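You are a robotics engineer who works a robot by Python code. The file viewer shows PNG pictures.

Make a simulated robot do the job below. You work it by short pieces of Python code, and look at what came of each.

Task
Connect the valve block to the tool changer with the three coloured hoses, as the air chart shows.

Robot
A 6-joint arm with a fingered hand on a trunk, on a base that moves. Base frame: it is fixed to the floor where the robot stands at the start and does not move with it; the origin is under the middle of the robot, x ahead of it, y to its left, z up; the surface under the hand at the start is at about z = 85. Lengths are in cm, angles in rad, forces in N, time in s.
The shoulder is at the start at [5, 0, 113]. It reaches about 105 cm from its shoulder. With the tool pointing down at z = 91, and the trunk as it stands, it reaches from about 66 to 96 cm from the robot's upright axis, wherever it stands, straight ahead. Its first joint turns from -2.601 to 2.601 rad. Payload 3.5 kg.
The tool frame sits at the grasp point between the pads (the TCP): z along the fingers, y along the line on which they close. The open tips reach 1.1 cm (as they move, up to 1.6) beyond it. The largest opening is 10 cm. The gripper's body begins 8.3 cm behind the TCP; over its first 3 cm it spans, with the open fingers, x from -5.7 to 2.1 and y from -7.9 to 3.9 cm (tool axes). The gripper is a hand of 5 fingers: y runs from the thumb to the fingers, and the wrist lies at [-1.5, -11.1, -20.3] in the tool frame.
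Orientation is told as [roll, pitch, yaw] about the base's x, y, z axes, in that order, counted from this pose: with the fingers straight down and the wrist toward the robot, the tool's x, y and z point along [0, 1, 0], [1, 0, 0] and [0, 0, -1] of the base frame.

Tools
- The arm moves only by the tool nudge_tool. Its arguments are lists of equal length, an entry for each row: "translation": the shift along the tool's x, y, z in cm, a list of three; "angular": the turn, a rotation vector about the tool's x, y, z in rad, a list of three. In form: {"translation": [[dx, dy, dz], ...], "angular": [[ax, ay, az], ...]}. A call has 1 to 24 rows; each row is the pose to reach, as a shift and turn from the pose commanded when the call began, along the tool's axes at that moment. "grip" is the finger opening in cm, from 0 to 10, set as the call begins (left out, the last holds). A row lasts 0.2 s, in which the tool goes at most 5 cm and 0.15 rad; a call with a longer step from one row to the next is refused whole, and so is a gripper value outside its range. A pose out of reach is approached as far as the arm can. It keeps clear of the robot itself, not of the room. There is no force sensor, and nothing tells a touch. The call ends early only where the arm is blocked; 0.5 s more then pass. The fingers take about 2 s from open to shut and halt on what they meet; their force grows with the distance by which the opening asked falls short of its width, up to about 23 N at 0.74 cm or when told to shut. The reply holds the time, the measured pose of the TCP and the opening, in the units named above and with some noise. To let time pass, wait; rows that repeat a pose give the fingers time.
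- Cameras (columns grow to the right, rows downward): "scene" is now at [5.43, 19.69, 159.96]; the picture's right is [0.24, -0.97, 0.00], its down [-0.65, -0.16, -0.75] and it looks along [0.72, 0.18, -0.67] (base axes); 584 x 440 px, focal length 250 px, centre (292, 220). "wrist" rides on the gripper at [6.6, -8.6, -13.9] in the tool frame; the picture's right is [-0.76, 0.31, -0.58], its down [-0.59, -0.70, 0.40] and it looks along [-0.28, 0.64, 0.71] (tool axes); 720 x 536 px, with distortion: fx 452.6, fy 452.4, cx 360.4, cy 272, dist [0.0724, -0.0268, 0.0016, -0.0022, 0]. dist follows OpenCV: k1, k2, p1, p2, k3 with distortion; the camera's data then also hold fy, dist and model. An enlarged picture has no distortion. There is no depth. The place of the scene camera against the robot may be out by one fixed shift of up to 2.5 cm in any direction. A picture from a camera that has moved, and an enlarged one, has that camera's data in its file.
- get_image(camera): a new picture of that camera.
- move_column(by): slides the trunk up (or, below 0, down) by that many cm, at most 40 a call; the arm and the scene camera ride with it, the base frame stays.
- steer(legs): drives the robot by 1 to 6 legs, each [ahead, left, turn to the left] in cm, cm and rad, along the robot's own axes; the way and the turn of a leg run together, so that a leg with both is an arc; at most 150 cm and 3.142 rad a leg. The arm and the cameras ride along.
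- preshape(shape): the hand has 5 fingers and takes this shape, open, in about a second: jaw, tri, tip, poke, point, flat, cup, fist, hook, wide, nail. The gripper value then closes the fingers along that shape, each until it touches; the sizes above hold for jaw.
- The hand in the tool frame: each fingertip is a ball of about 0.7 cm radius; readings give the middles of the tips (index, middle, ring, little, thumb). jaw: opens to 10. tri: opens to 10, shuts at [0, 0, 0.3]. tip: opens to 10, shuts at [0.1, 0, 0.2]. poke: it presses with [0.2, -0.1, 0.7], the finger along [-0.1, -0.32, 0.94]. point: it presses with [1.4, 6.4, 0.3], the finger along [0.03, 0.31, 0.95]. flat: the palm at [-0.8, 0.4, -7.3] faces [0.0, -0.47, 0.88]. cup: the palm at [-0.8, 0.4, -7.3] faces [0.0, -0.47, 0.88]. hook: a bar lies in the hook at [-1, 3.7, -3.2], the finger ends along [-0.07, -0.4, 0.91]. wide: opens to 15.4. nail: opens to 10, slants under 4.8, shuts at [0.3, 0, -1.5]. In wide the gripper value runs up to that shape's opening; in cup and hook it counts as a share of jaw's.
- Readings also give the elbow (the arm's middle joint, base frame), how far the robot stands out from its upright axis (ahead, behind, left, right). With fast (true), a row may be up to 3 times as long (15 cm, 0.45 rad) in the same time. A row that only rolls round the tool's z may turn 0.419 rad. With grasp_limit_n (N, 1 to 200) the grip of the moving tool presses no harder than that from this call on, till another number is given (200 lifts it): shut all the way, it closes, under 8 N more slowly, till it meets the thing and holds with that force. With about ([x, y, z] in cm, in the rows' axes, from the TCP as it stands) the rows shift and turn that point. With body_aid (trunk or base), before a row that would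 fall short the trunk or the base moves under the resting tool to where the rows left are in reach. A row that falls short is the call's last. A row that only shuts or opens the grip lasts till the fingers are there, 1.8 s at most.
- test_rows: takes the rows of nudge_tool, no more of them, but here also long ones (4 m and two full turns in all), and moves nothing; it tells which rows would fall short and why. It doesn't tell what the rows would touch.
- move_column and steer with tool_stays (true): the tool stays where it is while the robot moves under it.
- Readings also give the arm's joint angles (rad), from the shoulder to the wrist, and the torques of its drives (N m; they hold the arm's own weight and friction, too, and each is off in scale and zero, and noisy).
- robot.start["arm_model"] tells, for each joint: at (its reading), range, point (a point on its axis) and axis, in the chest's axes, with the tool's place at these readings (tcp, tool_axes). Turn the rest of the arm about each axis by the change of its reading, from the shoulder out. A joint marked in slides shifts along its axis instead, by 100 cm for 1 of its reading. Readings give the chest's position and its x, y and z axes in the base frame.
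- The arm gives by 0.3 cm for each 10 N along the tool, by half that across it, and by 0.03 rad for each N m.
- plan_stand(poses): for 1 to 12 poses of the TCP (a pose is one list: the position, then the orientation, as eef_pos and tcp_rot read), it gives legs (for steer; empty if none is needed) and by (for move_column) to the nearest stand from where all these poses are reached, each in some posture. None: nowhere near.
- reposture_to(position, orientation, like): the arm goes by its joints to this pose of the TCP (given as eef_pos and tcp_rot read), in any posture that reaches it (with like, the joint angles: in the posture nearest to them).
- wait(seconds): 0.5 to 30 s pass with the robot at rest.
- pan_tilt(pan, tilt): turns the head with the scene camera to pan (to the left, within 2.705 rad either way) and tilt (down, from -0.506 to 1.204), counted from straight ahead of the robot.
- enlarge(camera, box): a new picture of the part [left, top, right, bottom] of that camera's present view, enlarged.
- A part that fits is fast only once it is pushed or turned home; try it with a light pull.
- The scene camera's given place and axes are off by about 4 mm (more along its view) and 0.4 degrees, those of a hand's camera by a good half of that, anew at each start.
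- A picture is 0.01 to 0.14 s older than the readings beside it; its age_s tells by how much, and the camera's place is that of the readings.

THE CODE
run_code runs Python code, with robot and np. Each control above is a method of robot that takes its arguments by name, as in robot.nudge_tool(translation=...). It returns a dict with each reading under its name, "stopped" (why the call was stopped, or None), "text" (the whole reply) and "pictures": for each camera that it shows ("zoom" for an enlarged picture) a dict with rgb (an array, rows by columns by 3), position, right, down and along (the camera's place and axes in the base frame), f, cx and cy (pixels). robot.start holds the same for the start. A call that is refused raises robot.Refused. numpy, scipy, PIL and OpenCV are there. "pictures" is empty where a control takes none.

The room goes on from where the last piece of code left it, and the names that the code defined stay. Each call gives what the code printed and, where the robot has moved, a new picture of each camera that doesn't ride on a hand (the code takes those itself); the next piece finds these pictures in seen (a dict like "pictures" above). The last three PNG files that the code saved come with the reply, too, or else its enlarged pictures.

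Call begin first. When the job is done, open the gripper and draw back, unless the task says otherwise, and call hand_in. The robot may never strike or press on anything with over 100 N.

Request:
begin()

```text
The code runs in /workdir/runs/start0.
t: 0.0
eef_pos: [71.59, 19.49, 114.74]
tcp_rot: [-0.003, 0.0, -0.001]
finger_gap: 9.96
shape: jaw
fingertips: [[0.62, 5.5, 0.0], [-1.09, 5.62, 0.39], [-2.89, 5.71, -0.04], [-4.35, 5.31, -2.07], [0.06, -5.77, 0.25]]
joint angles: [-0.311, 1.93, 0.0, 0.145, -0.192, -1.312, 0.3]
joint torques: [-0.1, 17.37, -0.53, 9.07, -0.29, 0.74, 0.07]
elbow: [51.93, 14.99, 131.34]
trunk travel left (down, up): [-62.5, 8.5]
robot x, y, heading: [0.24, -0.12, 0.001]
stands out: [78.8, 31.0, 31.0, 31.0]
chest position: [-0.03, 0.25, 112.95]
chest axes: [[1.0, 0.0, 0.0006], [0.0, 1.0, -0.0011], [-0.0006, 0.0011, 1.0]]
head pan, tilt: [0.246, 0.73]
at 0 s; pictures: scene
```

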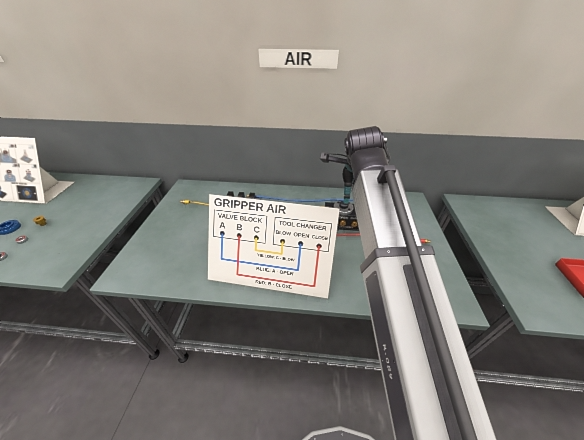

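```python
import json
from PIL import Image
print({k:v for k,v in robot.start.items() if k not in('pictures','text')})
r=robot.enlarge(camera='scene',box=[170,150,450,320])
Image.fromarray(r['pictures']['zoom']['rgb']).save('a.png')
w=robot.get_image(camera='wrist')
print({k:v for k,v in w['pictures']['wrist'].items() if k!='rgb'})
Image.fromarray(w['pictures']['wrist']['rgb']).save('b.png')
```

```text
{'stopped': None, 't': 0.0, 'eef_pos': [71.59, 19.49, 114.74], 'tcp_rot': [-0.003, 0.0, -0.001], 'finger_gap': 9.96, 'shape': 'jaw', 'fingertips': [[0.62, 5.5, 0.0], [-1.09, 5.62, 0.39], [-2.89, 5.71, -0.04], [-4.35, 5.31, -2.07], [0.06, -5.77, 0.25]], 'joint angles': [-0.311, 1.93, 0.0, 0.145, -0.192, -1.312, 0.3], 'joint torques': [-0.1, 17.37, -0.53, 9.07, -0.29, 0.74, 0.07], 'elbow': [51.93, 14.99, 131.34], 'trunk travel left (down, up)': [-62.5, 8.5], 'robot x, y, heading': [0.24, -0.12, 0.001], 'stands out': [78.8, 31.0, 31.0, 31.0], 'chest position': [-0.03, 0.25, 112.95], 'chest axes': [[1.0, 0.0, 0.0006], [0.0, 1.0, -0.0011], [-0.0006, 0.0011, 1.0]], 'head pan, tilt': [0.246, 0.73], 'arm_model': {'at': [-0.31032, 1.93103, 0.0, 0.14416, -0.19129, -1.31319, 0.30002], 'range': [[-2.56563, 2.56563], [0.66323, 2.40855], [0.0, 0.0], [0.0, 0.33161], [-2.86234, 2.86234], [-2.00713, 2.00713], [-3.00197, 3.00197]], 'point': [[5.06, -0.11, -12.97], [5.07, -0.12, 0.03], [37.15, 10.15, 12.71], [51.78, 14.84, 18.49], [51.78, 14.84, 18.49], [60.69, 17.69, 22.01], [64.6, 17.7, 16.82]], 'axis': [[-0.0006, 0.0011, -1.0], [0.3054, -0.9522, -0.0012], [0.0, 0.0, 0.0], [0.8913, 0.2854, 0.3523], [0.8913, 0.2854, 0.3523], [0.2361, -0.9555, 0.1767], [0.6014, 0.0008, -0.799]], 'slides': [False, False, False, True, False, False, False], 'tcp': [71.8, 19.21, 1.71], 'tool_axes': [[0.0, 1.0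, 0.001], [1.0, 0.0, -0.0006], [-0.0006, 0.001, -1.0]]}}
{'position': array([ 63.13,  26.14, 128.52]), 'right': array([ 0.3059, -0.7564,  0.5782]), 'down': array([-0.703 , -0.5891, -0.3986]), 'along': array([ 0.642 , -0.2844, -0.7119]), 'f': 452.6, 'cx': 360.4, 'cy': 272.0, 'fy': 452.4, 'dist': array([ 0.0724, -0.0268,  0.0016, -0.0022,  0.    ]), 'model': 'radial', 'age_s': 0.04}
at 0 s; pictures: a.png, b.png
```

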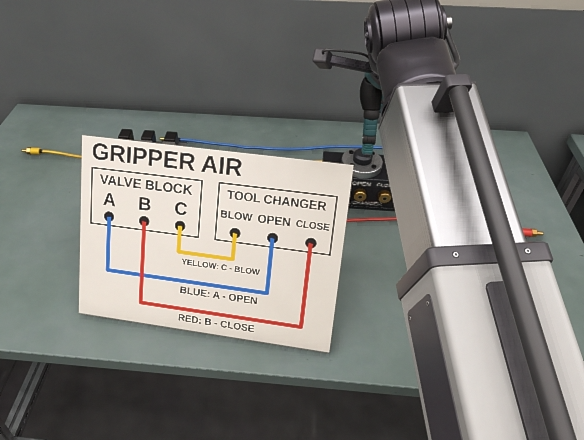

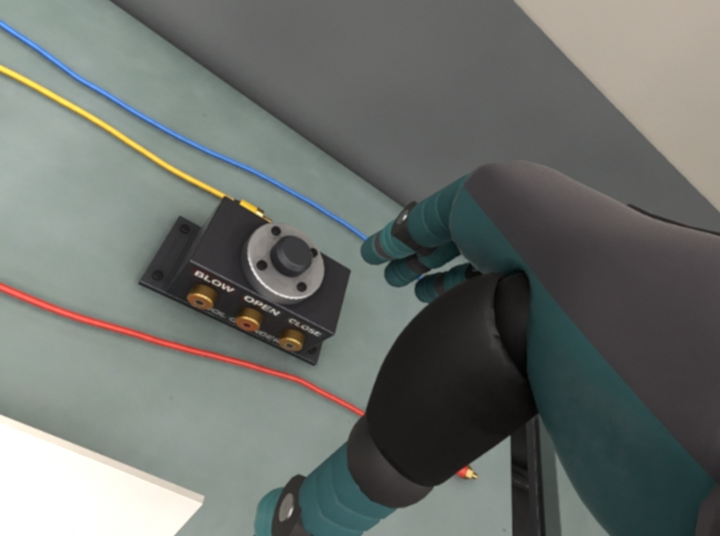

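```python
from scipy.spatial.transform import Rotation as Rot
import cv2, pickle
np.set_printoptions(precision=2,suppress=True)
R0=np.array([[0,1,0],[1,0,0],[0,0,-1.]]).T
def Rof(rpy): return Rot.from_euler('xyz',rpy).as_matrix()@R0
def rpyof(R): return Rot.from_matrix(R@R0.T).as_euler('xyz')
S={'last':robot.start}
def upd(r):
    if 'eef_pos' in r: S['last']=r
    return r
def pose():
    r=S['last']; return np.array(r['eef_pos'],float),Rof(r['tcp_rot'])
def brief(r=None):
    r=r or S['last']
    print('t',r['t'],'pos',r['eef_pos'],'rot',r['tcp_rot'],'gap',r['finger_gap'],'stopped',r['stopped'],'q',r['joint angles'],'base',r['robot x, y, heading'])
def ray(pic,uv):
    u,v=uv
    if 'dist' in pic and pic.get('dist') is not None:
        K=np.array([[pic['f'],0,pic['cx']],[0,pic.get('fy',pic['f']),pic['cy']],[0,0,1]])
        x,y=cv2.undistortPoints(np.array([[[u,v]]],float),K,np.array(pic['dist'],float))[0,0]
    else:
        x=(u-pic['cx'])/pic['f']; y=(v-pic['cy'])/pic['f']
    d=np.array(pic['right'])*x+np.array(pic['down'])*y+np.array(pic['along'])
    return np.array(pic['position'],float),d/np.linalg.norm(d)
def onz(pic,uv,z):
    o,d=ray(pic,uv); return o+d*(z-o[2])/d[2]
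def proj(pic,P):
    P=np.atleast_2d(np.array(P,float))-np.array(pic['position'])
    c=np.stack([P@np.array(pic['right']),P@np.array(pic['down']),P@np.array(pic['along'])],1)
    K=np.array([[pic['f'],0,pic['cx']],[0,pic.get('fy',pic['f']),pic['cy']],[0,0,1]])
    d=np.array(pic['dist'],float) if pic.get('dist') is not None else np.zeros(5)
    return cv2.projectPoints(c,np.zeros(3),np.zeros(3),K,d)[0][:,0]
def tri(obs):
    A=np.zeros((3,3));b=np.zeros(3)
    rs=[ray(p,uv) for p,uv in obs]
    for o,d in rs:
        M=np.eye(3)-np.outer(d,d);A+=M;b+=M@o
    X=np.linalg.solve(A,b)
    return X,[round(float(np.linalg.norm(np.cross(X-o,d))),2) for o,d in rs]
PICS={}
def shot(cam,name,save=True):
    p=robot.get_image(camera=cam)['pictures'][cam]; PICS[name]=p
    if save: Image.fromarray(p['rgb']).save(name+'.png')
    return p
def zoom(cam,box,name,save=True):
    p=robot.enlarge(camera=cam,box=[int(b) for b in box])['pictures']['zoom']; PICS[name]=p
    if save: Image.fromarray(p['rgb']).save(name+'.png')
    return p
PICS['w0']=w['pictures']['wrist']
z=zoom('scene',[170,175,280,225],'z0')
print({k:v for k,v in z.items() if k!='rgb'},z['rgb'].shape)
z=zoom('scene',[320,175,440,260],'z1')
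for uv in [(200,297),(248,322),(291,342)]: print(onz(PICS['w0'],uv,88))
for uv in [(140,283),(316,364),(470,473),(250,208),(0,287),(0,68),(0,22),(203,497)]: print(uv,onz(PICS['w0'],uv,85))
s=shot('scene','s0',False)
for uv in [(90,291),(178,180),(489,327),(421,193),(185,202),(208,281),(329,298),(428,241)]: print(uv,onz(s,uv,85))
```

```text
{'position': array([  5.43,  19.69, 159.96]), 'right': array([ 0.24, -0.97,  0.  ]), 'down': array([-0.65, -0.16, -0.75]), 'along': array([ 0.72,  0.18, -0.67]), 'f': 1325.9, 'cx': 647.7, 'cy': 326.2, 'age_s': 0.05} (440, 584, 3)
[84.62 23.92 88.  ]
[85.21 18.81 88.  ]
[86.04 13.92 88.  ]
(140, 283) [84.03 28.91 85.  ]
(316, 364) [87.22  9.23 85.  ]
(470, 473) [ 86.88 -15.88  85.  ]
(250, 208) [99.59 25.14 85.  ]
(0, 287) [77.5  36.47 85.  ]
(0, 68) [94.83 50.49 85.  ]
(0, 22) [99.33 54.08 85.  ]
(203, 497) [70.95 13.73 85.  ]
(90, 291) [34.73 98.06 85.  ]
(178, 180) [103.61 108.71  85.  ]
(489, 327) [ 54.08 -30.13  85.  ]
(421, 193) [123.31 -19.15  85.  ]
(185, 202) [86.95 94.08 85.  ]
(208, 281) [48.22 60.96 85.  ]
(329, 298) [51.99 18.53 85.  ]
(428, 241) [ 88.01 -17.52  85.  ]
at 0 s; pictures: z0.png, z1.png
```

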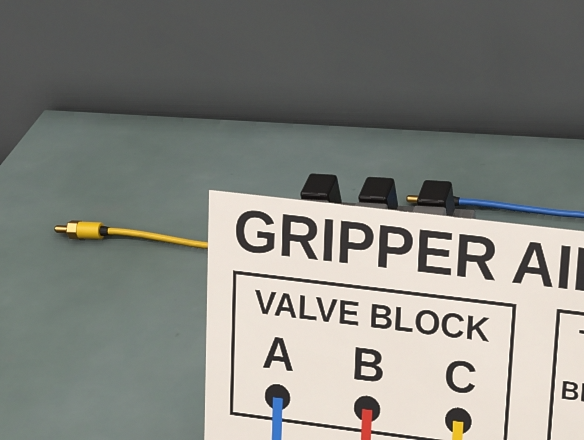

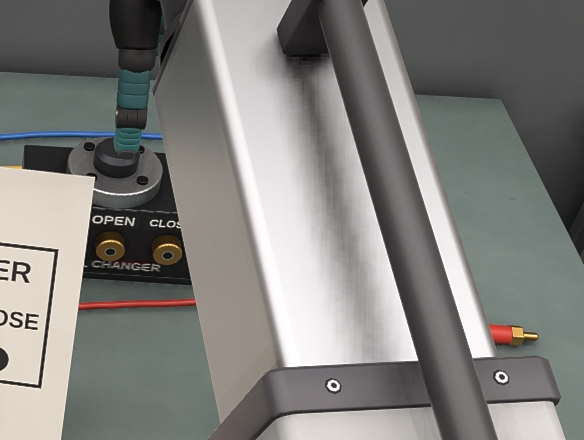

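```python
z=zoom('scene',[170,150,450,320],'z2',False)
print(tri([(z,(354,165)),(PICS['w0'],(204,497))]))
print('OPEN',tri([(PICS['z1'],(110,251)),(PICS['w0'],(246,324))]))
print('CLOSE',tri([(PICS['z1'],(167,254)),(PICS['w0'],(289,346))]))
print('red tip',tri([(PICS['z1'],(538,337)),(PICS['w0'],(478,476))]))
```

```text
(array([ 66.42,  20.54, 111.43]), [0.7, 0.7])
OPEN (array([84.36, 18.44, 89.55]), [0.72, 0.72])
CLOSE (array([85.11, 13.65, 89.47]), [0.72, 0.72])
red tip (array([ 87.8 , -18.28,  84.59]), [0.47, 0.47])
at 0 s; pictures: 007_zoom.png
```

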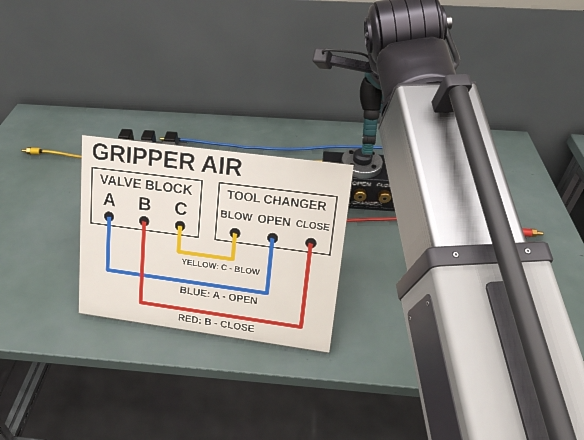

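```python
def rows_between(p0,Ra,p1,Rb,step=3.0,astep=0.1):
    rv=Rot.from_matrix(Ra.T@Rb).as_rotvec()
    n=int(max(1,np.ceil(np.linalg.norm(p1-p0)/step),np.ceil(np.linalg.norm(rv)/astep)))
    return [(p0+(p1-p0)*(i/n),Ra@Rot.from_rotvec(rv*i/n).as_matrix()) for i in range(1,n+1)]
CMD={}
def sync():
    p,R=pose(); CMD['p']=p; CMD['R']=R
sync()
def run_rows(rows,**kw):
    r=None
    for k in range(0,len(rows),24):
        ch=rows[k:k+24]
        p0,Ra=CMD['p'],CMD['R']
        T=[(Ra.T@(p-p0)).tolist() for p,R in ch]
        A=[Rot.from_matrix(Ra.T@R).as_rotvec().tolist() for p,R in ch]
        r=upd(robot.nudge_tool(translation=T,angular=A,**kw))
        CMD['p'],CMD['R']=ch[-1]
        if r['stopped']:
            print('STOPPED',r['stopped']); sync(); break
    return r
def goto(p=None,R=None,step=3.0,astep=0.1,**kw):
    p=CMD['p'] if p is None else np.array(p,float); R=CMD['R'] if R is None else R
    return run_rows(rows_between(CMD['p'],CMD['R'],p,R,step,astep),**kw)
def test(p,R,n=1):
    p0,Ra=CMD['p'],CMD['R']
    r=robot.test_rows(translation=[(Ra.T@(np.array(p)-p0)).tolist()],angular=[Rot.from_matrix(Ra.T@R).as_rotvec().tolist()])
    return r['text']
r=upd(robot.move_column(by=8.4)); sync(); brief()
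print(r['text'])
print(test([72,45,130],Rof([0,0,0.4])))
r=goto(CMD['p']+[0,0,8]); brief(); print(r['text']); print(r['pictures'].keys())
shot('wrist','w1')
```

```text
t 1.6 pos [71.69, 19.35, 123.17] rot [-0.003, -0.002, -0.001] gap 9.96 stopped None q [-0.311, 1.934, 0.0, 0.145, -0.192, -1.316, 0.298] base [0.24, -0.12, 0.001]
t: 1.6
eef_pos: [71.69, 19.35, 123.17]
tcp_rot: [-0.003, -0.002, -0.001]
finger_gap: 9.96
shape: jaw
fingertips: [[0.62, 5.5, 0.0], [-1.09, 5.62, 0.39], [-2.89, 5.71, -0.04], [-4.35, 5.31, -2.07], [0.06, -5.77, 0.25]]
joint angles: [-0.311, 1.934, 0.0, 0.145, -0.192, -1.316, 0.298]
joint torques: [0.16, 16.96, -0.64, 9.33, -0.22, 0.69, -0.05]
elbow: [51.79, 14.98, 139.67]
trunk travel left (down, up): [-70.9, 0.1]
robot x, y, heading: [0.24, -0.12, 0.001]
stands out: [78.8, 31.0, 31.0, 31.0]
chest position: [-0.16, 0.16, 121.22]
chest axes: [[1.0, 0.0, 0.0006], [0.0, 1.0, -0.0011], [-0.0006, 0.0011, 1.0]]
head pan, tilt: [0.246, 0.73]
every row is in reach
fingertips at the last pose, as now bent (base frame): [[76.9, 47.7, 130.0], [77.7, 46.2, 129.6], [78.4, 44.6, 130.0], [78.6, 43.1, 132.1], [66.7, 42.7, 129.7]]
t 3.2 pos [71.51, 19.48, 131.02] rot [-0.003, -0.002, -0.001] gap 9.96 stopped None q [-0.309, 2.049, 0.0, 0.176, -0.187, -1.429, 0.276] base [0.24, -0.12, 0.001]
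t: 3.2
eef_pos: [71.51, 19.48, 131.02]
tcp_rot: [-0.003, -0.002, -0.001]
finger_gap: 9.96
shape: jaw
fingertips: [[0.62, 5.5, 0.0], [-1.09, 5.62, 0.39], [-2.89, 5.71, -0.04], [-4.35, 5.31, -2.07], [0.06, -5.77, 0.25]]
joint angles: [-0.309, 2.049, 0.0, 0.176, -0.187, -1.429, 0.276]
joint torques: [0.31, 16.81, -0.75, 11.41, -0.14, 0.74, -0.04]
elbow: [51.85, 15.07, 146.56]
joints allow a turn about the tool's z of: [1.222, -1.222]
trunk travel left (down, up): [-70.9, 0.1]
robot x, y, heading: [0.24, -0.12, 0.001]
stands out: [78.7, 31.0, 31.0, 31.0]
chest position: [-0.16, 0.16, 121.22]
chest axes: [[1.0, 0.0, 0.0006], [0.0, 1.0, -0.0011], [-0.0006, 0.0011, 1.0]]
head pan, tilt: [0.246, 0.73]
dict_keys([])
at 3 s; pictures: scene, w1.png
```

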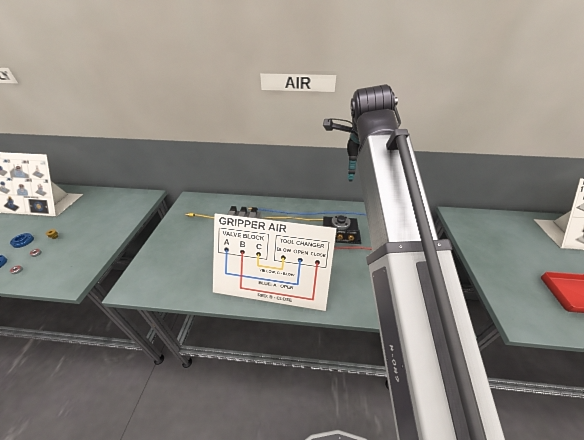

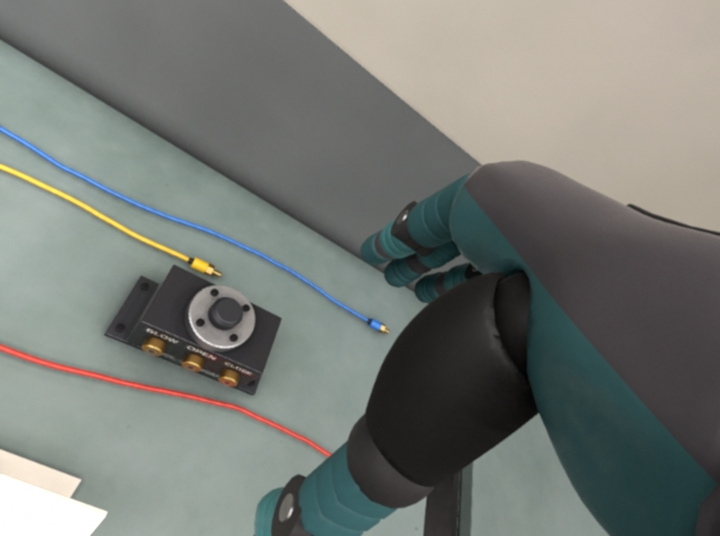

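```python
goto([70,42,131],Rof([0,0,0.5])); brief()
shot('wrist','w2')
print(test([62,62,131],Rof([0,0,0.8])))
goto([62,62,131],Rof([0,0,0.8])); brief()
shot('wrist','w3')
```

```text
t 5.2 pos [69.98, 42.08, 130.94] rot [0.001, 0.006, 0.497] gap 9.96 stopped None q [-0.56, 1.998, 0.0, 0.248, -0.038, -1.36, 0.059] base [0.24, -0.12, 0.001]
every row is in reach
fingertips at the last pose, as now bent (base frame): [[65.4, 66.3, 131.1], [66.8, 65.3, 130.7], [68.0, 64.1, 131.1], [68.8, 62.8, 133.2], [58.0, 57.8, 130.8]]
t 7.3 pos [61.93, 61.88, 131.07] rot [-0.001, 0.005, 0.801] gap 9.96 stopped None q [-0.806, 1.965, 0.0, 0.311, -0.005, -1.323, 0.007] base [0.24, -0.12, 0.001]
at 7 s; pictures: scene, w2.png, w3.png
```

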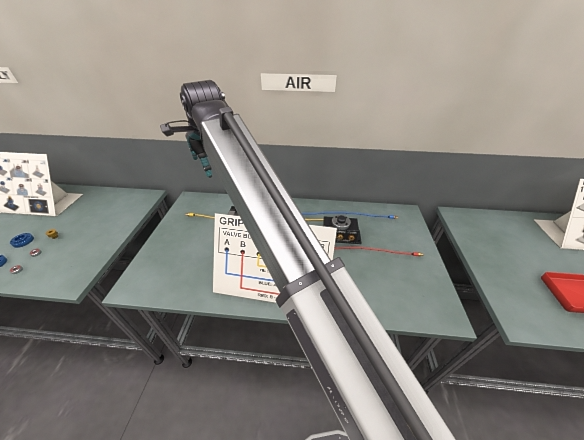

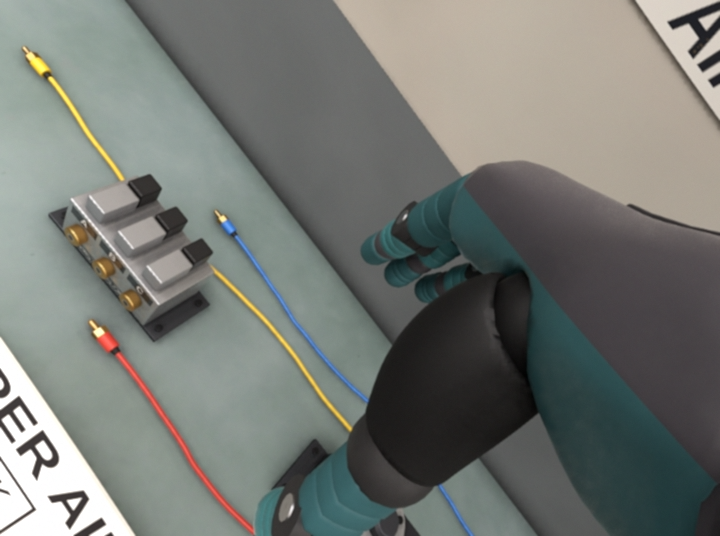

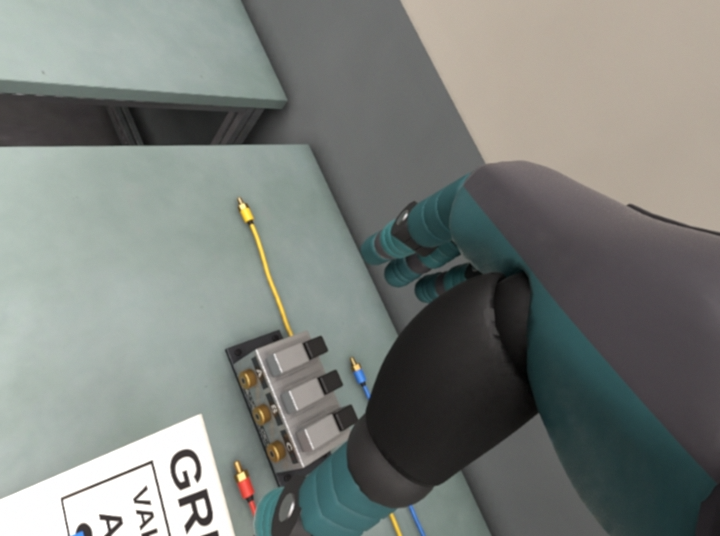

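```python
zoom('wrist',[200,320,400,500],'z3')
zoom('wrist',[200,180,300,255],'z4')
w2,w3=PICS['w2'],PICS['w3']
for n,a,b in [('A',(74,237),(246,381)),('B',(100,269),(259,415)),('C',(128,301),(273,453)),('ytip',(24,47),(239,198)),('btip',(216,210),(352,357)),('rtip',(91,320),(236,461))]:
    print(n,tri([(w2,a),(w3,b)]))
print('chart TL',tri([(PICS['z2'],(81,135)),(w3,(202,414))]))
goto([66,50,131],Rof([0,0,0.4])); brief()
shot('wrist','w4')
```

```text
A (array([77.21, 67.38, 89.14]), [0.02, 0.02])
B (array([77.93, 62.88, 88.94]), [0.04, 0.04])
C (array([78.67, 58.06, 88.99]), [0.07, 0.07])
ytip (array([85.32, 96.88, 85.25]), [0.01, 0.01])
btip (array([97.7 , 67.51, 85.3 ]), [0.0, 0.0])
rtip (array([75.55, 58.56, 84.92]), [0.03, 0.03])
chart TL (array([ 63.54,  62.84, 111.36]), [0.43, 0.43])
t 8.7 pos [66.02, 49.82, 130.86] rot [0.008, -0.004, 0.402] gap 9.96 stopped None q [-0.705, 1.99, 0.0, 0.258, -0.176, -1.363, 0.284] base [0.24, -0.12, 0.001]
at 9 s; pictures: scene, z3.png, z4.png, w4.png
```

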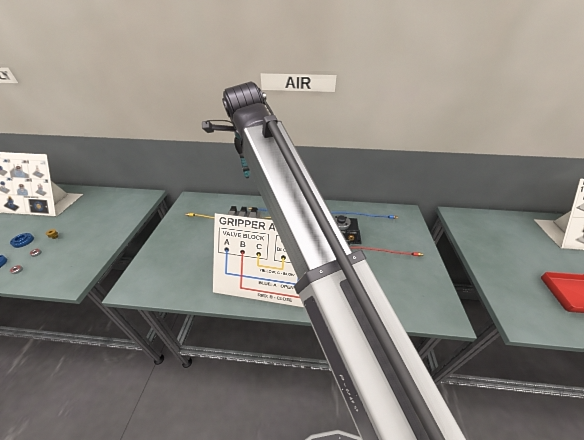

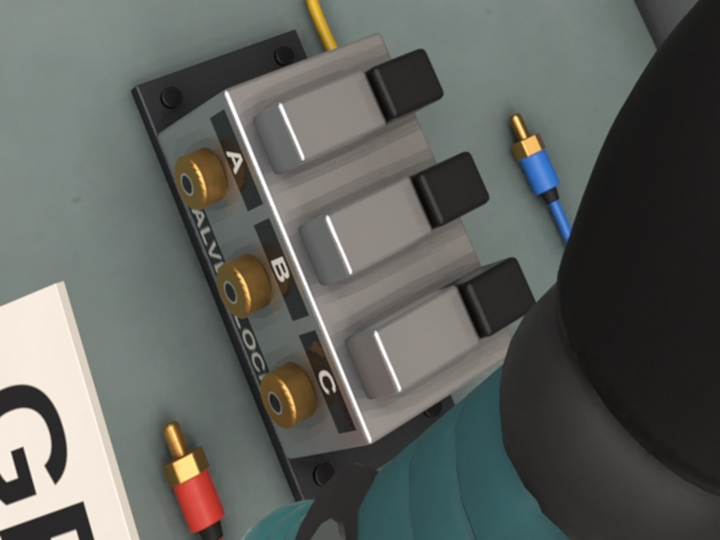

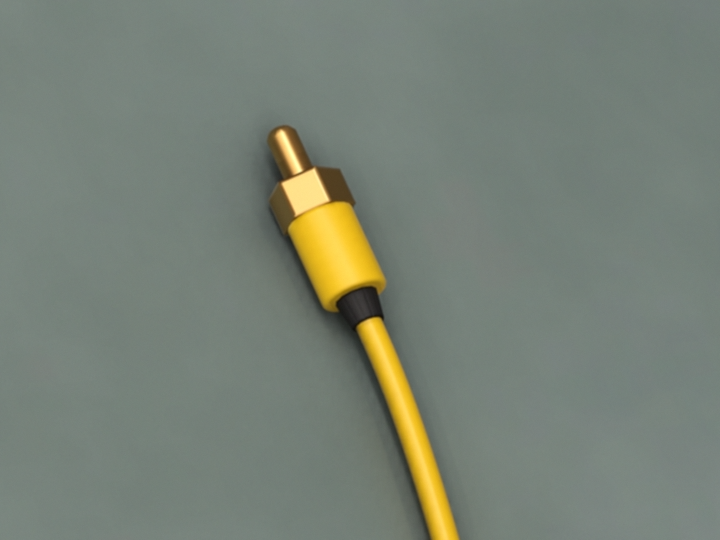

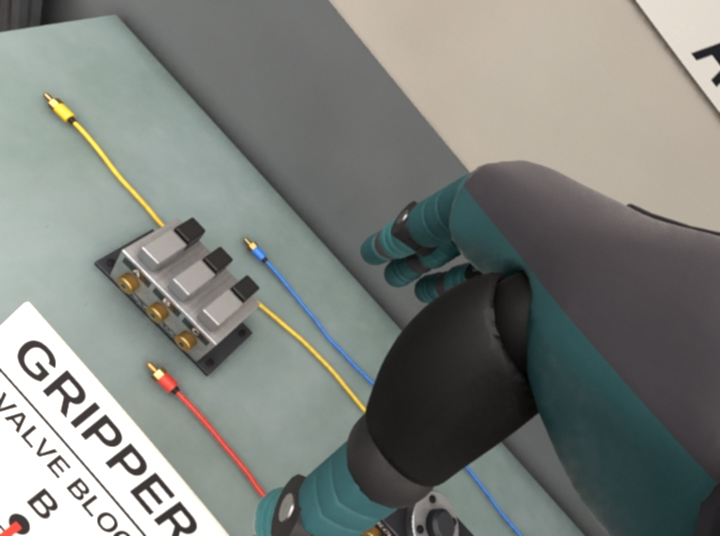

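```python
for sh in ['tip','nail','tri']:
    r=upd(robot.preshape(shape=sh)); print(sh,r['finger_gap'],r['fingertips'])
    for g in [4,1.8]:
        r=upd(robot.nudge_tool(translation=[[0,0,0]],angular=[[0,0,0]],grip=g)); print('  ',g,r['finger_gap'],r['fingertips'])
    shot('wrist','h_'+sh)
```

```text
tip 9.96 [[0.11, 5.51, -0.11], [-0.9, -0.97, -3.0], [-2.36, -1.58, -3.52], [-3.53, -1.42, -4.18], [0.06, -5.77, 0.25]]
   4 3.85 [[0.06, 2.68, 0.4], [-0.89, -1.04, -3.19], [-2.4, -1.71, -4.09], [-3.29, -1.5, -4.81], [-0.02, -3.0, 0.28]]
   1.8 1.81 [[0.03, 1.49, 0.33], [-0.79, -1.21, -3.27], [-2.44, -1.72, -4.12], [-3.29, -1.65, -4.92], [-0.03, -1.31, 0.18]]
nail 9.92 [[0.03, 5.46, -0.02], [-0.78, -1.19, -3.22], [-2.44, -1.72, -4.12], [-3.29, -1.65, -4.92], [0.02, -5.58, 0.32]]
   4 3.91 [[0.19, 2.7, -1.42], [-0.91, -1.13, -3.33], [-2.44, -1.72, -4.12], [-3.29, -1.65, -4.92], [0.22, -2.68, -1.37]]
   1.8 1.81 [[0.25, 1.57, -1.52], [-0.94, -1.19, -3.18], [-2.4, -1.61, -3.99], [-3.29, -1.49, -4.88], [0.21, -1.72, -1.51]]
tri 9.57 [[0.84, 5.39, 0.04], [-0.85, 4.96, 0.39], [-2.46, -1.62, -4.12], [-3.29, -1.49, -4.88], [0.06, -5.56, 0.27]]
   4 3.81 [[0.95, 2.66, 0.39], [-0.81, 2.71, 0.4], [-2.37, -1.68, -4.2], [-3.27, -1.57, -4.92], [0.12, -2.86, 0.35]]
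   1.8 1.71 [[0.79, 1.26, 0.27], [-0.97, 1.18, 0.3], [-2.3, -1.71, -4.28], [-3.26, -1.56, -5.08], [0.2, -1.15, 0.13]]
at 23 s; pictures: scene, h_tip.png, h_nail.png, h_tri.png
```

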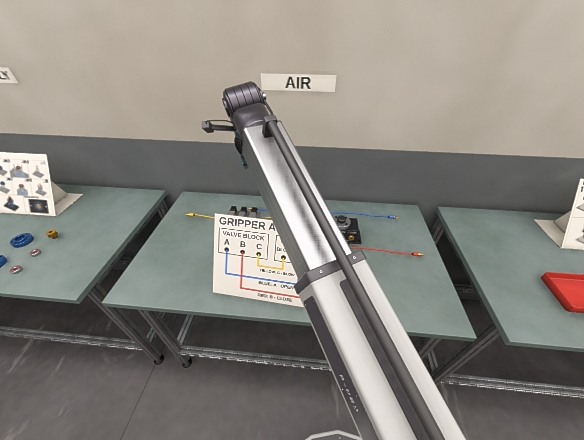

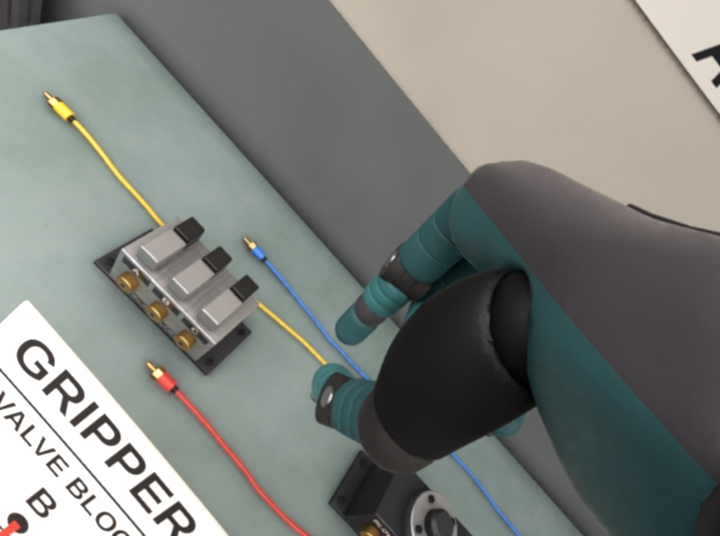

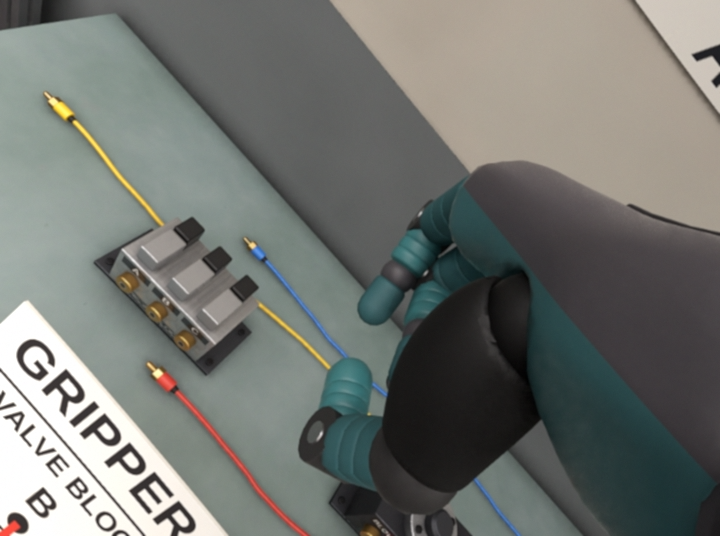

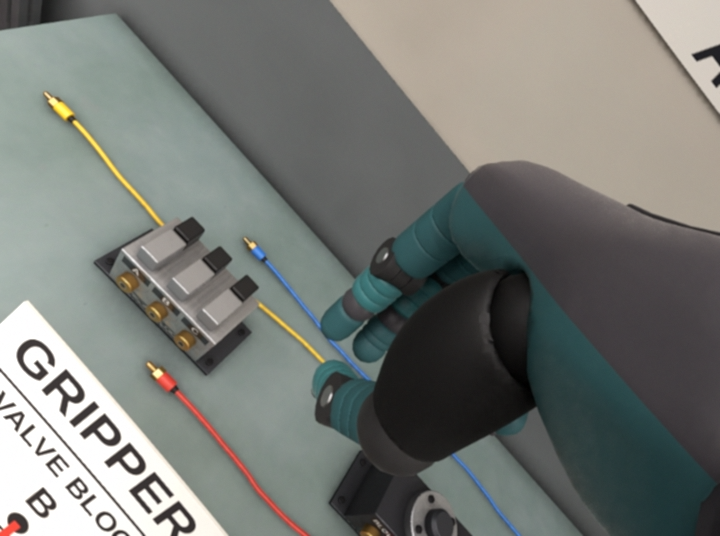

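```python
zoom('scene',[0,140,110,230],'z5')
upd(robot.pan_tilt(pan=0.6,tilt=1.2)); shot('scene','s1')
upd(robot.pan_tilt(pan=1.5,tilt=1.0)); shot('scene','s2')
upd(robot.pan_tilt(pan=-0.9,tilt=1.0))
```

```text
at 28 s; pictures: scene, z5.png, s1.png, s2.png
```

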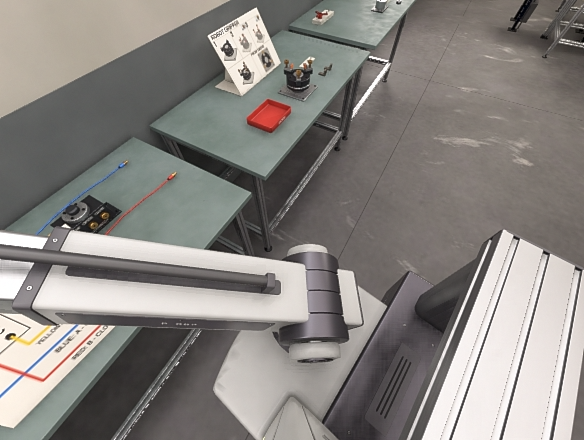

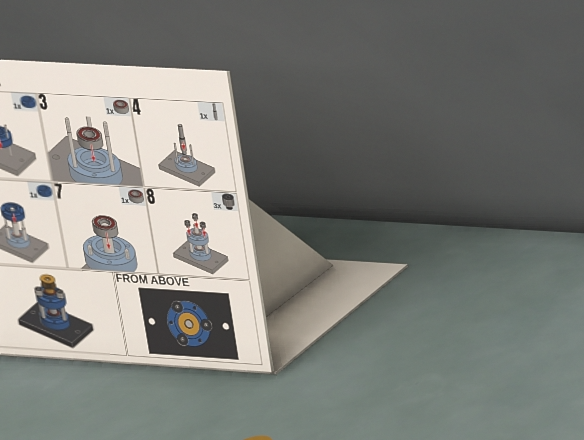

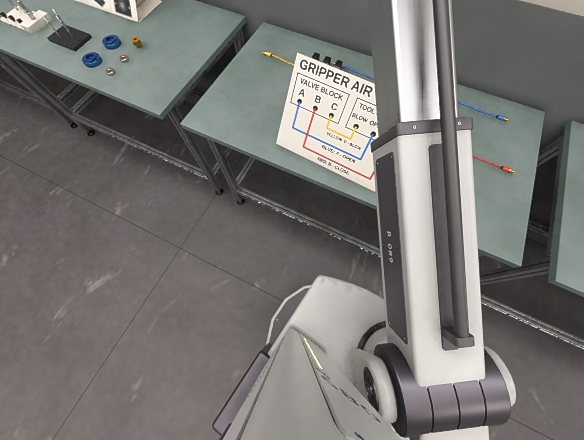

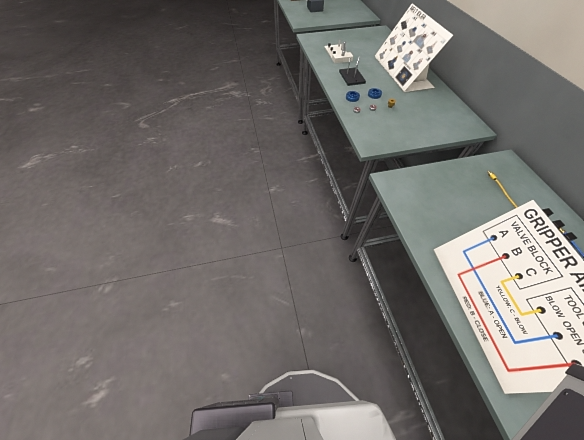

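```python
TH=0.147
U=np.array([np.cos(TH),np.sin(TH),0]);V=np.array([-np.sin(TH),np.cos(TH),0]);Z=np.array([0,0,1.])
TM=np.array([U,V,Z])
def W(u,v,z): return u*U+v*V+z*Z
def T(p): return TM@np.array(p,float)
def Rz(a): return Rot.from_rotvec([0,0,a]).as_matrix()
def drive(u,v,h,**kw):
    x,y,hd=S['last']['robot x, y, heading']
    tgt=W(u,v,0); d=Rz(-hd)@(tgt-np.array([x,y,0])); dh=TH+h-hd
    legs=[]
    if np.hypot(d[0],d[1])>0.3: legs.append([float(d[0]),float(d[1]),0.])
    if abs(dh)>0.01: legs.append([0.,0.,float(dh)])
    r=upd(robot.steer(legs=legs,**kw)); sync(); 
    x,y,hd=r['robot x, y, heading']; print('base uv',T([x,y,0])[:2],'h',round(hd-TH,3),'stopped',r['stopped'])
    return r
upd(robot.pan_tilt(pan=-0.3,tilt=0.75))
goto([72,10,131],Rof([0,0,0.0])); brief()
shot('wrist','w5')
drive(12,82,0); brief()
shot('wrist','w6')
```

```text
t 32.9 pos [71.98, 9.82, 130.87] rot [0.002, 0.005, 0.003] gap 1.81 stopped None q [-0.143, 2.059, 0.0, 0.162, -0.082, -1.424, 0.127] base [0.24, -0.12, 0.001]
base uv [12.55 82.22] h -0.016 stopped None
t 38.3 pos [70.57, 102.13, 131.0] rot [0.001, 0.006, 0.133] gap 1.81 stopped None q [-0.145, 2.059, 0.0, 0.162, -0.086, -1.424, 0.127] base [0.37, 83.17, 0.131]
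at 38 s; pictures: scene, w5.png, w6.png
```

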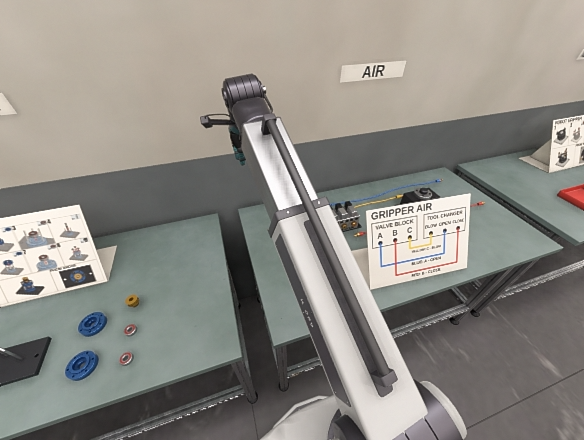

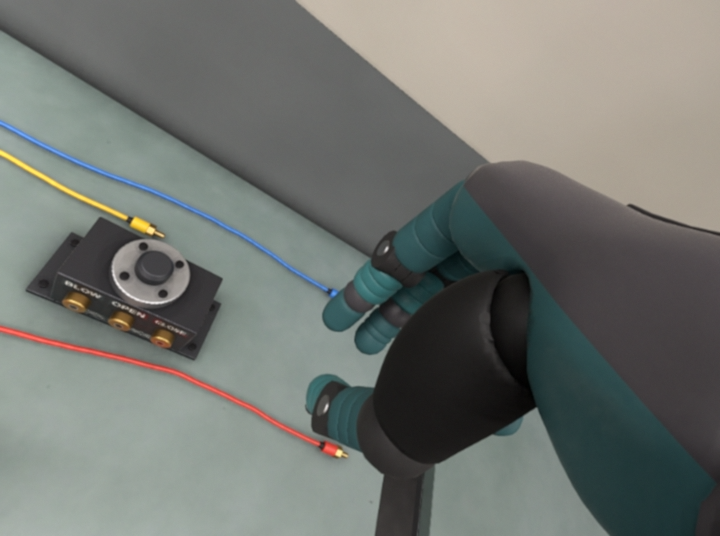

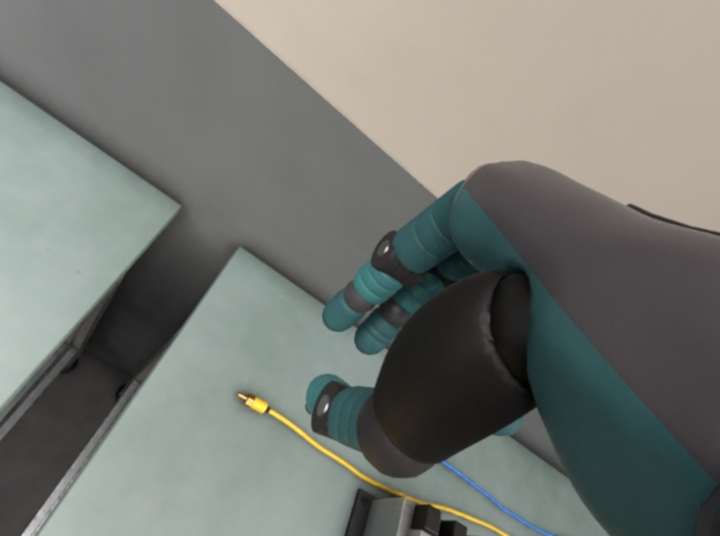

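```python
def Rt(yaw,tilt=0,roll=0):
    # tilt about tool y, roll about tool x
    return Rof([0,0,TH+yaw])@Rot.from_rotvec([0,tilt,0]).as_matrix()@Rot.from_rotvec([roll,0,0]).as_matrix()
def tb():
    r=S['last']; p,R=pose()
    print('t',r['t'],'uvz',T(p),'rot',np.round(np.array(r['tcp_rot'])-[0,0,TH],3),'gap',r['finger_gap'],'q',r['joint angles'],'stopped',r['stopped'])
print(test(W(84,66,116),Rt(-np.pi/2)))
goto(W(84,72,128),Rt(-np.pi/2)); tb()
shot('wrist','w7')
goto(W(84,68,114),Rt(-np.pi/2)); tb()
shot('wrist','w8')
```

```text
every row is in reach
fingertips at the last pose, as now bent (base frame): [[74.5, 76.3, 115.5], [72.7, 76.1, 115.5], [70.8, 79.1, 120.0], [69.8, 78.9, 120.8], [73.1, 79.5, 115.6]]
t 42.6 uvz [ 83.98  72.24 127.94] rot [ 0.    0.   -1.57] gap 1.81 q [-0.035, 1.967, 0.0, 0.223, -0.686, -1.892, 1.339] stopped None
t 44.1 uvz [ 84.04  68.09 113.83] rot [ 0.    0.   -1.57] gap 1.81 q [0.028, 1.766, 0.0, 0.183, -0.649, -1.7, 1.417] stopped None
at 44 s; pictures: scene, w7.png, w8.png
```

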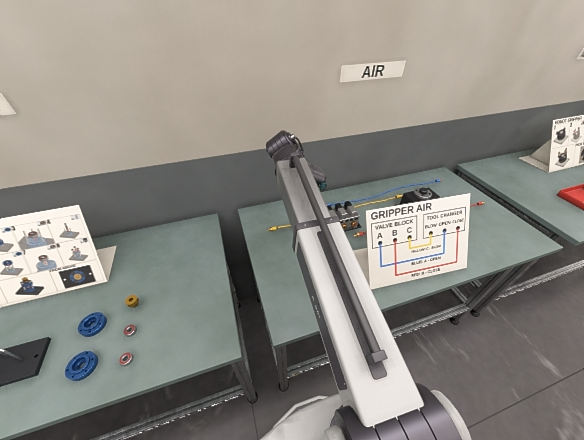

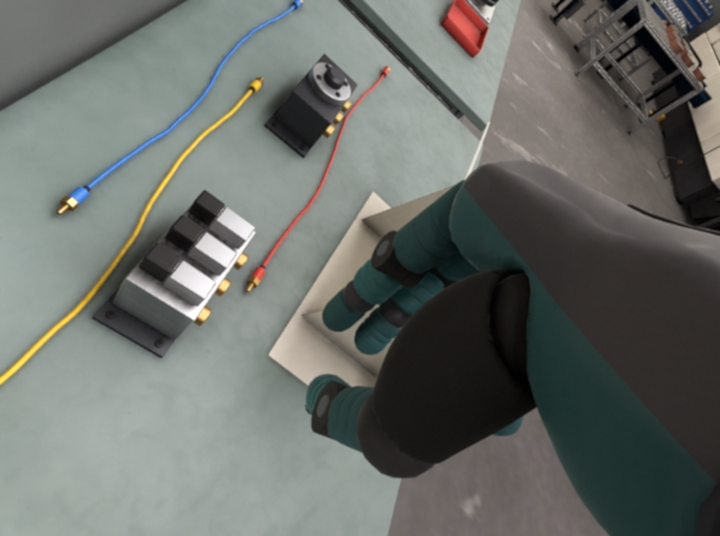

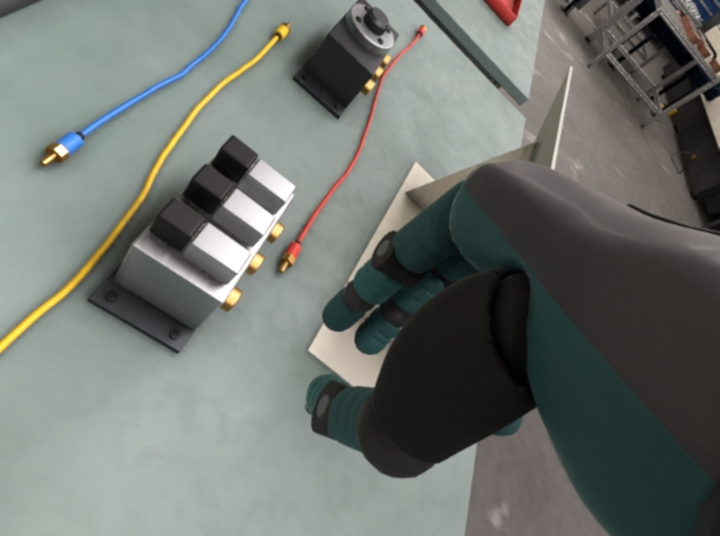

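```python
w7,w8=PICS['w7'],PICS['w8']
for n,a,b in [('foot L',(268,355),(308,349)),('foot R',(373,191),(416,162)),('ribR end',(363,219),(406,192)),('btip',(59,212),(43,163)),('bboot',(89,187),(82,134)),('rtip',(247,294),(281,271)),('rtipR',(390,65),(425,25)),('ytipR',(262,76),(289,22)),('plate corner',(93,317),(88,299)),('plate corner2',(161,357),(178,352)),('A',(208,317),(238,299)),('C',(246,262),(281,232)),('blk top C',(256,228),(296,186)),('sol top',(206,190),(233,136)),('tc plate',(304,156),(338,118))]:
    X,e=tri([(w7,a),(w8,b)]); print(n,T(X),e,'| on 84.5:',T(onz(w8,b,84.5)))
for n,b in [('ribL',(303,315)),('table front',(402,478)),('table FR',(488,124))]: print(n,T(onz(w7,b,84.5)))
o,d=ray(w8,(571,67)); print(T(o+d*(111.4-o[2])/d[2]))
zoom('wrist',[180,160,340,330],'z6')
zoom('wrist',[20,100,120,180],'z7')
```

```text
foot L [76.39 53.54 87.07] [0.06, 0.06] | on 84.5: [75.53 52.01 84.5 ]
foot R [72.86 11.68 85.83] [0.11, 0.11] | on 84.5: [72.2   9.66 84.5 ]
ribR end [72.2  19.37 85.48] [0.01, 0.01] | on 84.5: [71.78 18.03 84.5 ]
btip [106.39  51.26  84.39] [0.02, 0.02] | on 84.5: [106.34  51.3   84.5 ]
bboot [106.26  46.52  84.99] [0.01, 0.01] | on 84.5: [106.43  46.16  84.5 ]
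rtip [83.45 49.11 89.37] [0.11, 0.11] | on 84.5: [82.67 45.54 84.5 ]
rtipR [ 83.27 -30.02  85.64] [0.0, 0.0] | on 84.5: [ 83.07 -32.92  84.5 ]
ytipR [101.53   7.89  86.28] [0.07, 0.07] | on 84.5: [101.93   4.91  84.5 ]
plate corner [95.91 59.37 82.98] [0.04, 0.04] | on 84.5: [95.7  59.93 84.5 ]
plate corner2 [87.51 62.32 90.83] [0.05, 0.05] | on 84.5: [86.95 59.87 84.5 ]
A [86.05 56.32 92.34] [0.0, 0.0] | on 84.5: [85.04 51.78 84.5 ]
C [85.96 46.37 91.17] [0.01, 0.01] | on 84.5: [85.13 40.81 84.5 ]
blk top C [87.75 44.77 96.14] [0.02, 0.02] | on 84.5: [86.75 32.94 84.5 ]
sol top [95.02 43.94 95.24] [0.02, 0.02] | on 84.5: [96.48 33.06 84.5 ]
tc plate [87.36 15.16 84.4 ] [0.08, 0.08] | on 84.5: [87.28 15.32 84.5 ]
ribL [73.82 43.67 84.5 ]
table front [48.74 56.77 84.5 ]
table FR [ 49.67 -48.28  84.5 ]
[ 68.74  11.62 111.4 ]
at 44 s; pictures: z6.png, z7.png
```

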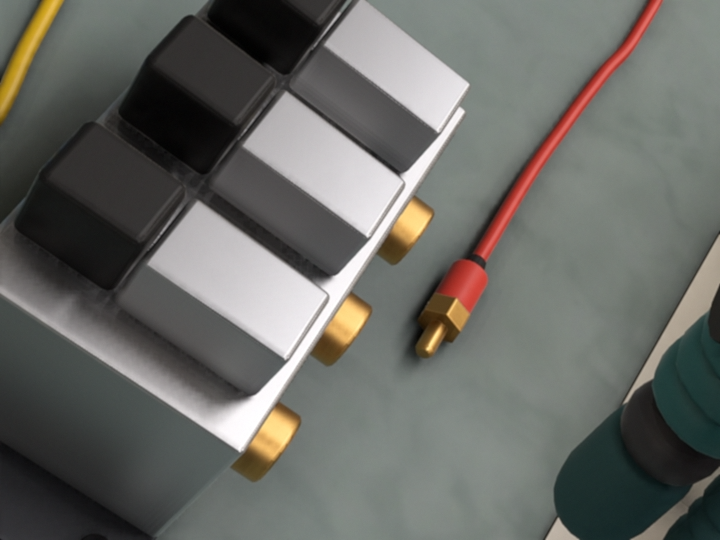

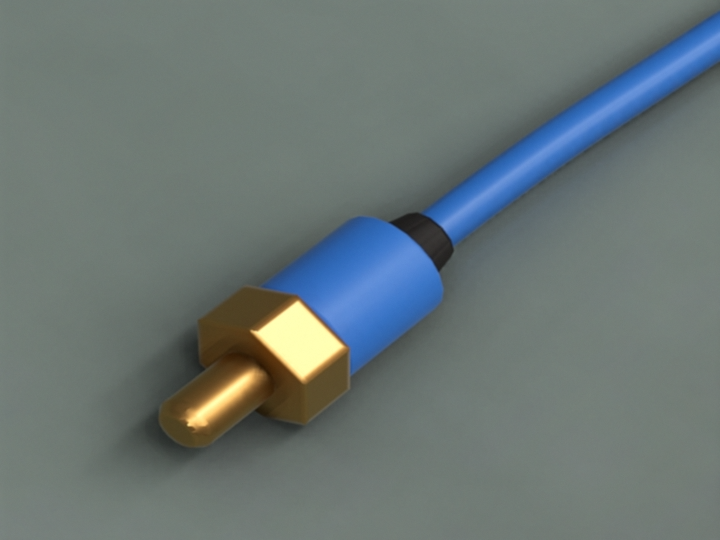

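```python
import time
goto(W(84,84,114),Rt(0)); tb()
upd(robot.pan_tilt(pan=-0.25,tilt=0.55))
s=shot('scene','s3',False)
p,R=pose()
wr=p+R@[-1.5,-11.1,-20.3]
c=proj(s,[p,wr]);print(c, s['position'],wr, S['last']['chest position'])
m=c.mean(0)
zoom('scene',[m[0]-80,m[1]-60,m[0]+80,m[1]+60],'z8')
shot('wrist','w9')
goto(W(84,84,114),Rt(np.pi/2*0.8)); tb()
s=shot('scene','s4',False)
p,R=pose()
wr=p+R@[-1.5,-11.1,-20.3]
c=proj(s,[p,wr]);m=c.mean(0)
zoom('scene',[m[0]-80,m[1]-60,m[0]+80,m[1]+60],'z9')
```

```text
t 47.7 uvz [ 83.94  84.16 113.93] rot [-0.  0. -0.] gap 1.81 q [-0.03, 1.803, 0.0, 0.089, -0.012, -1.159, 0.012] stopped None
[[276.36 259.19]
 [288.12 225.5 ]] [  4.74  98.16 170.07] [ 59.99  92.48 134.27] [0.29, 83.16, 121.01]
t 51.5 uvz [ 83.93  84.14 113.9 ] rot [-0.   0.   1.1] gap 1.81 q [0.117, 1.773, 0.0, 0.164, 0.604, -1.534, -1.185] stopped None
at 52 s; pictures: scene, z8.png, w9.png, z9.png
```

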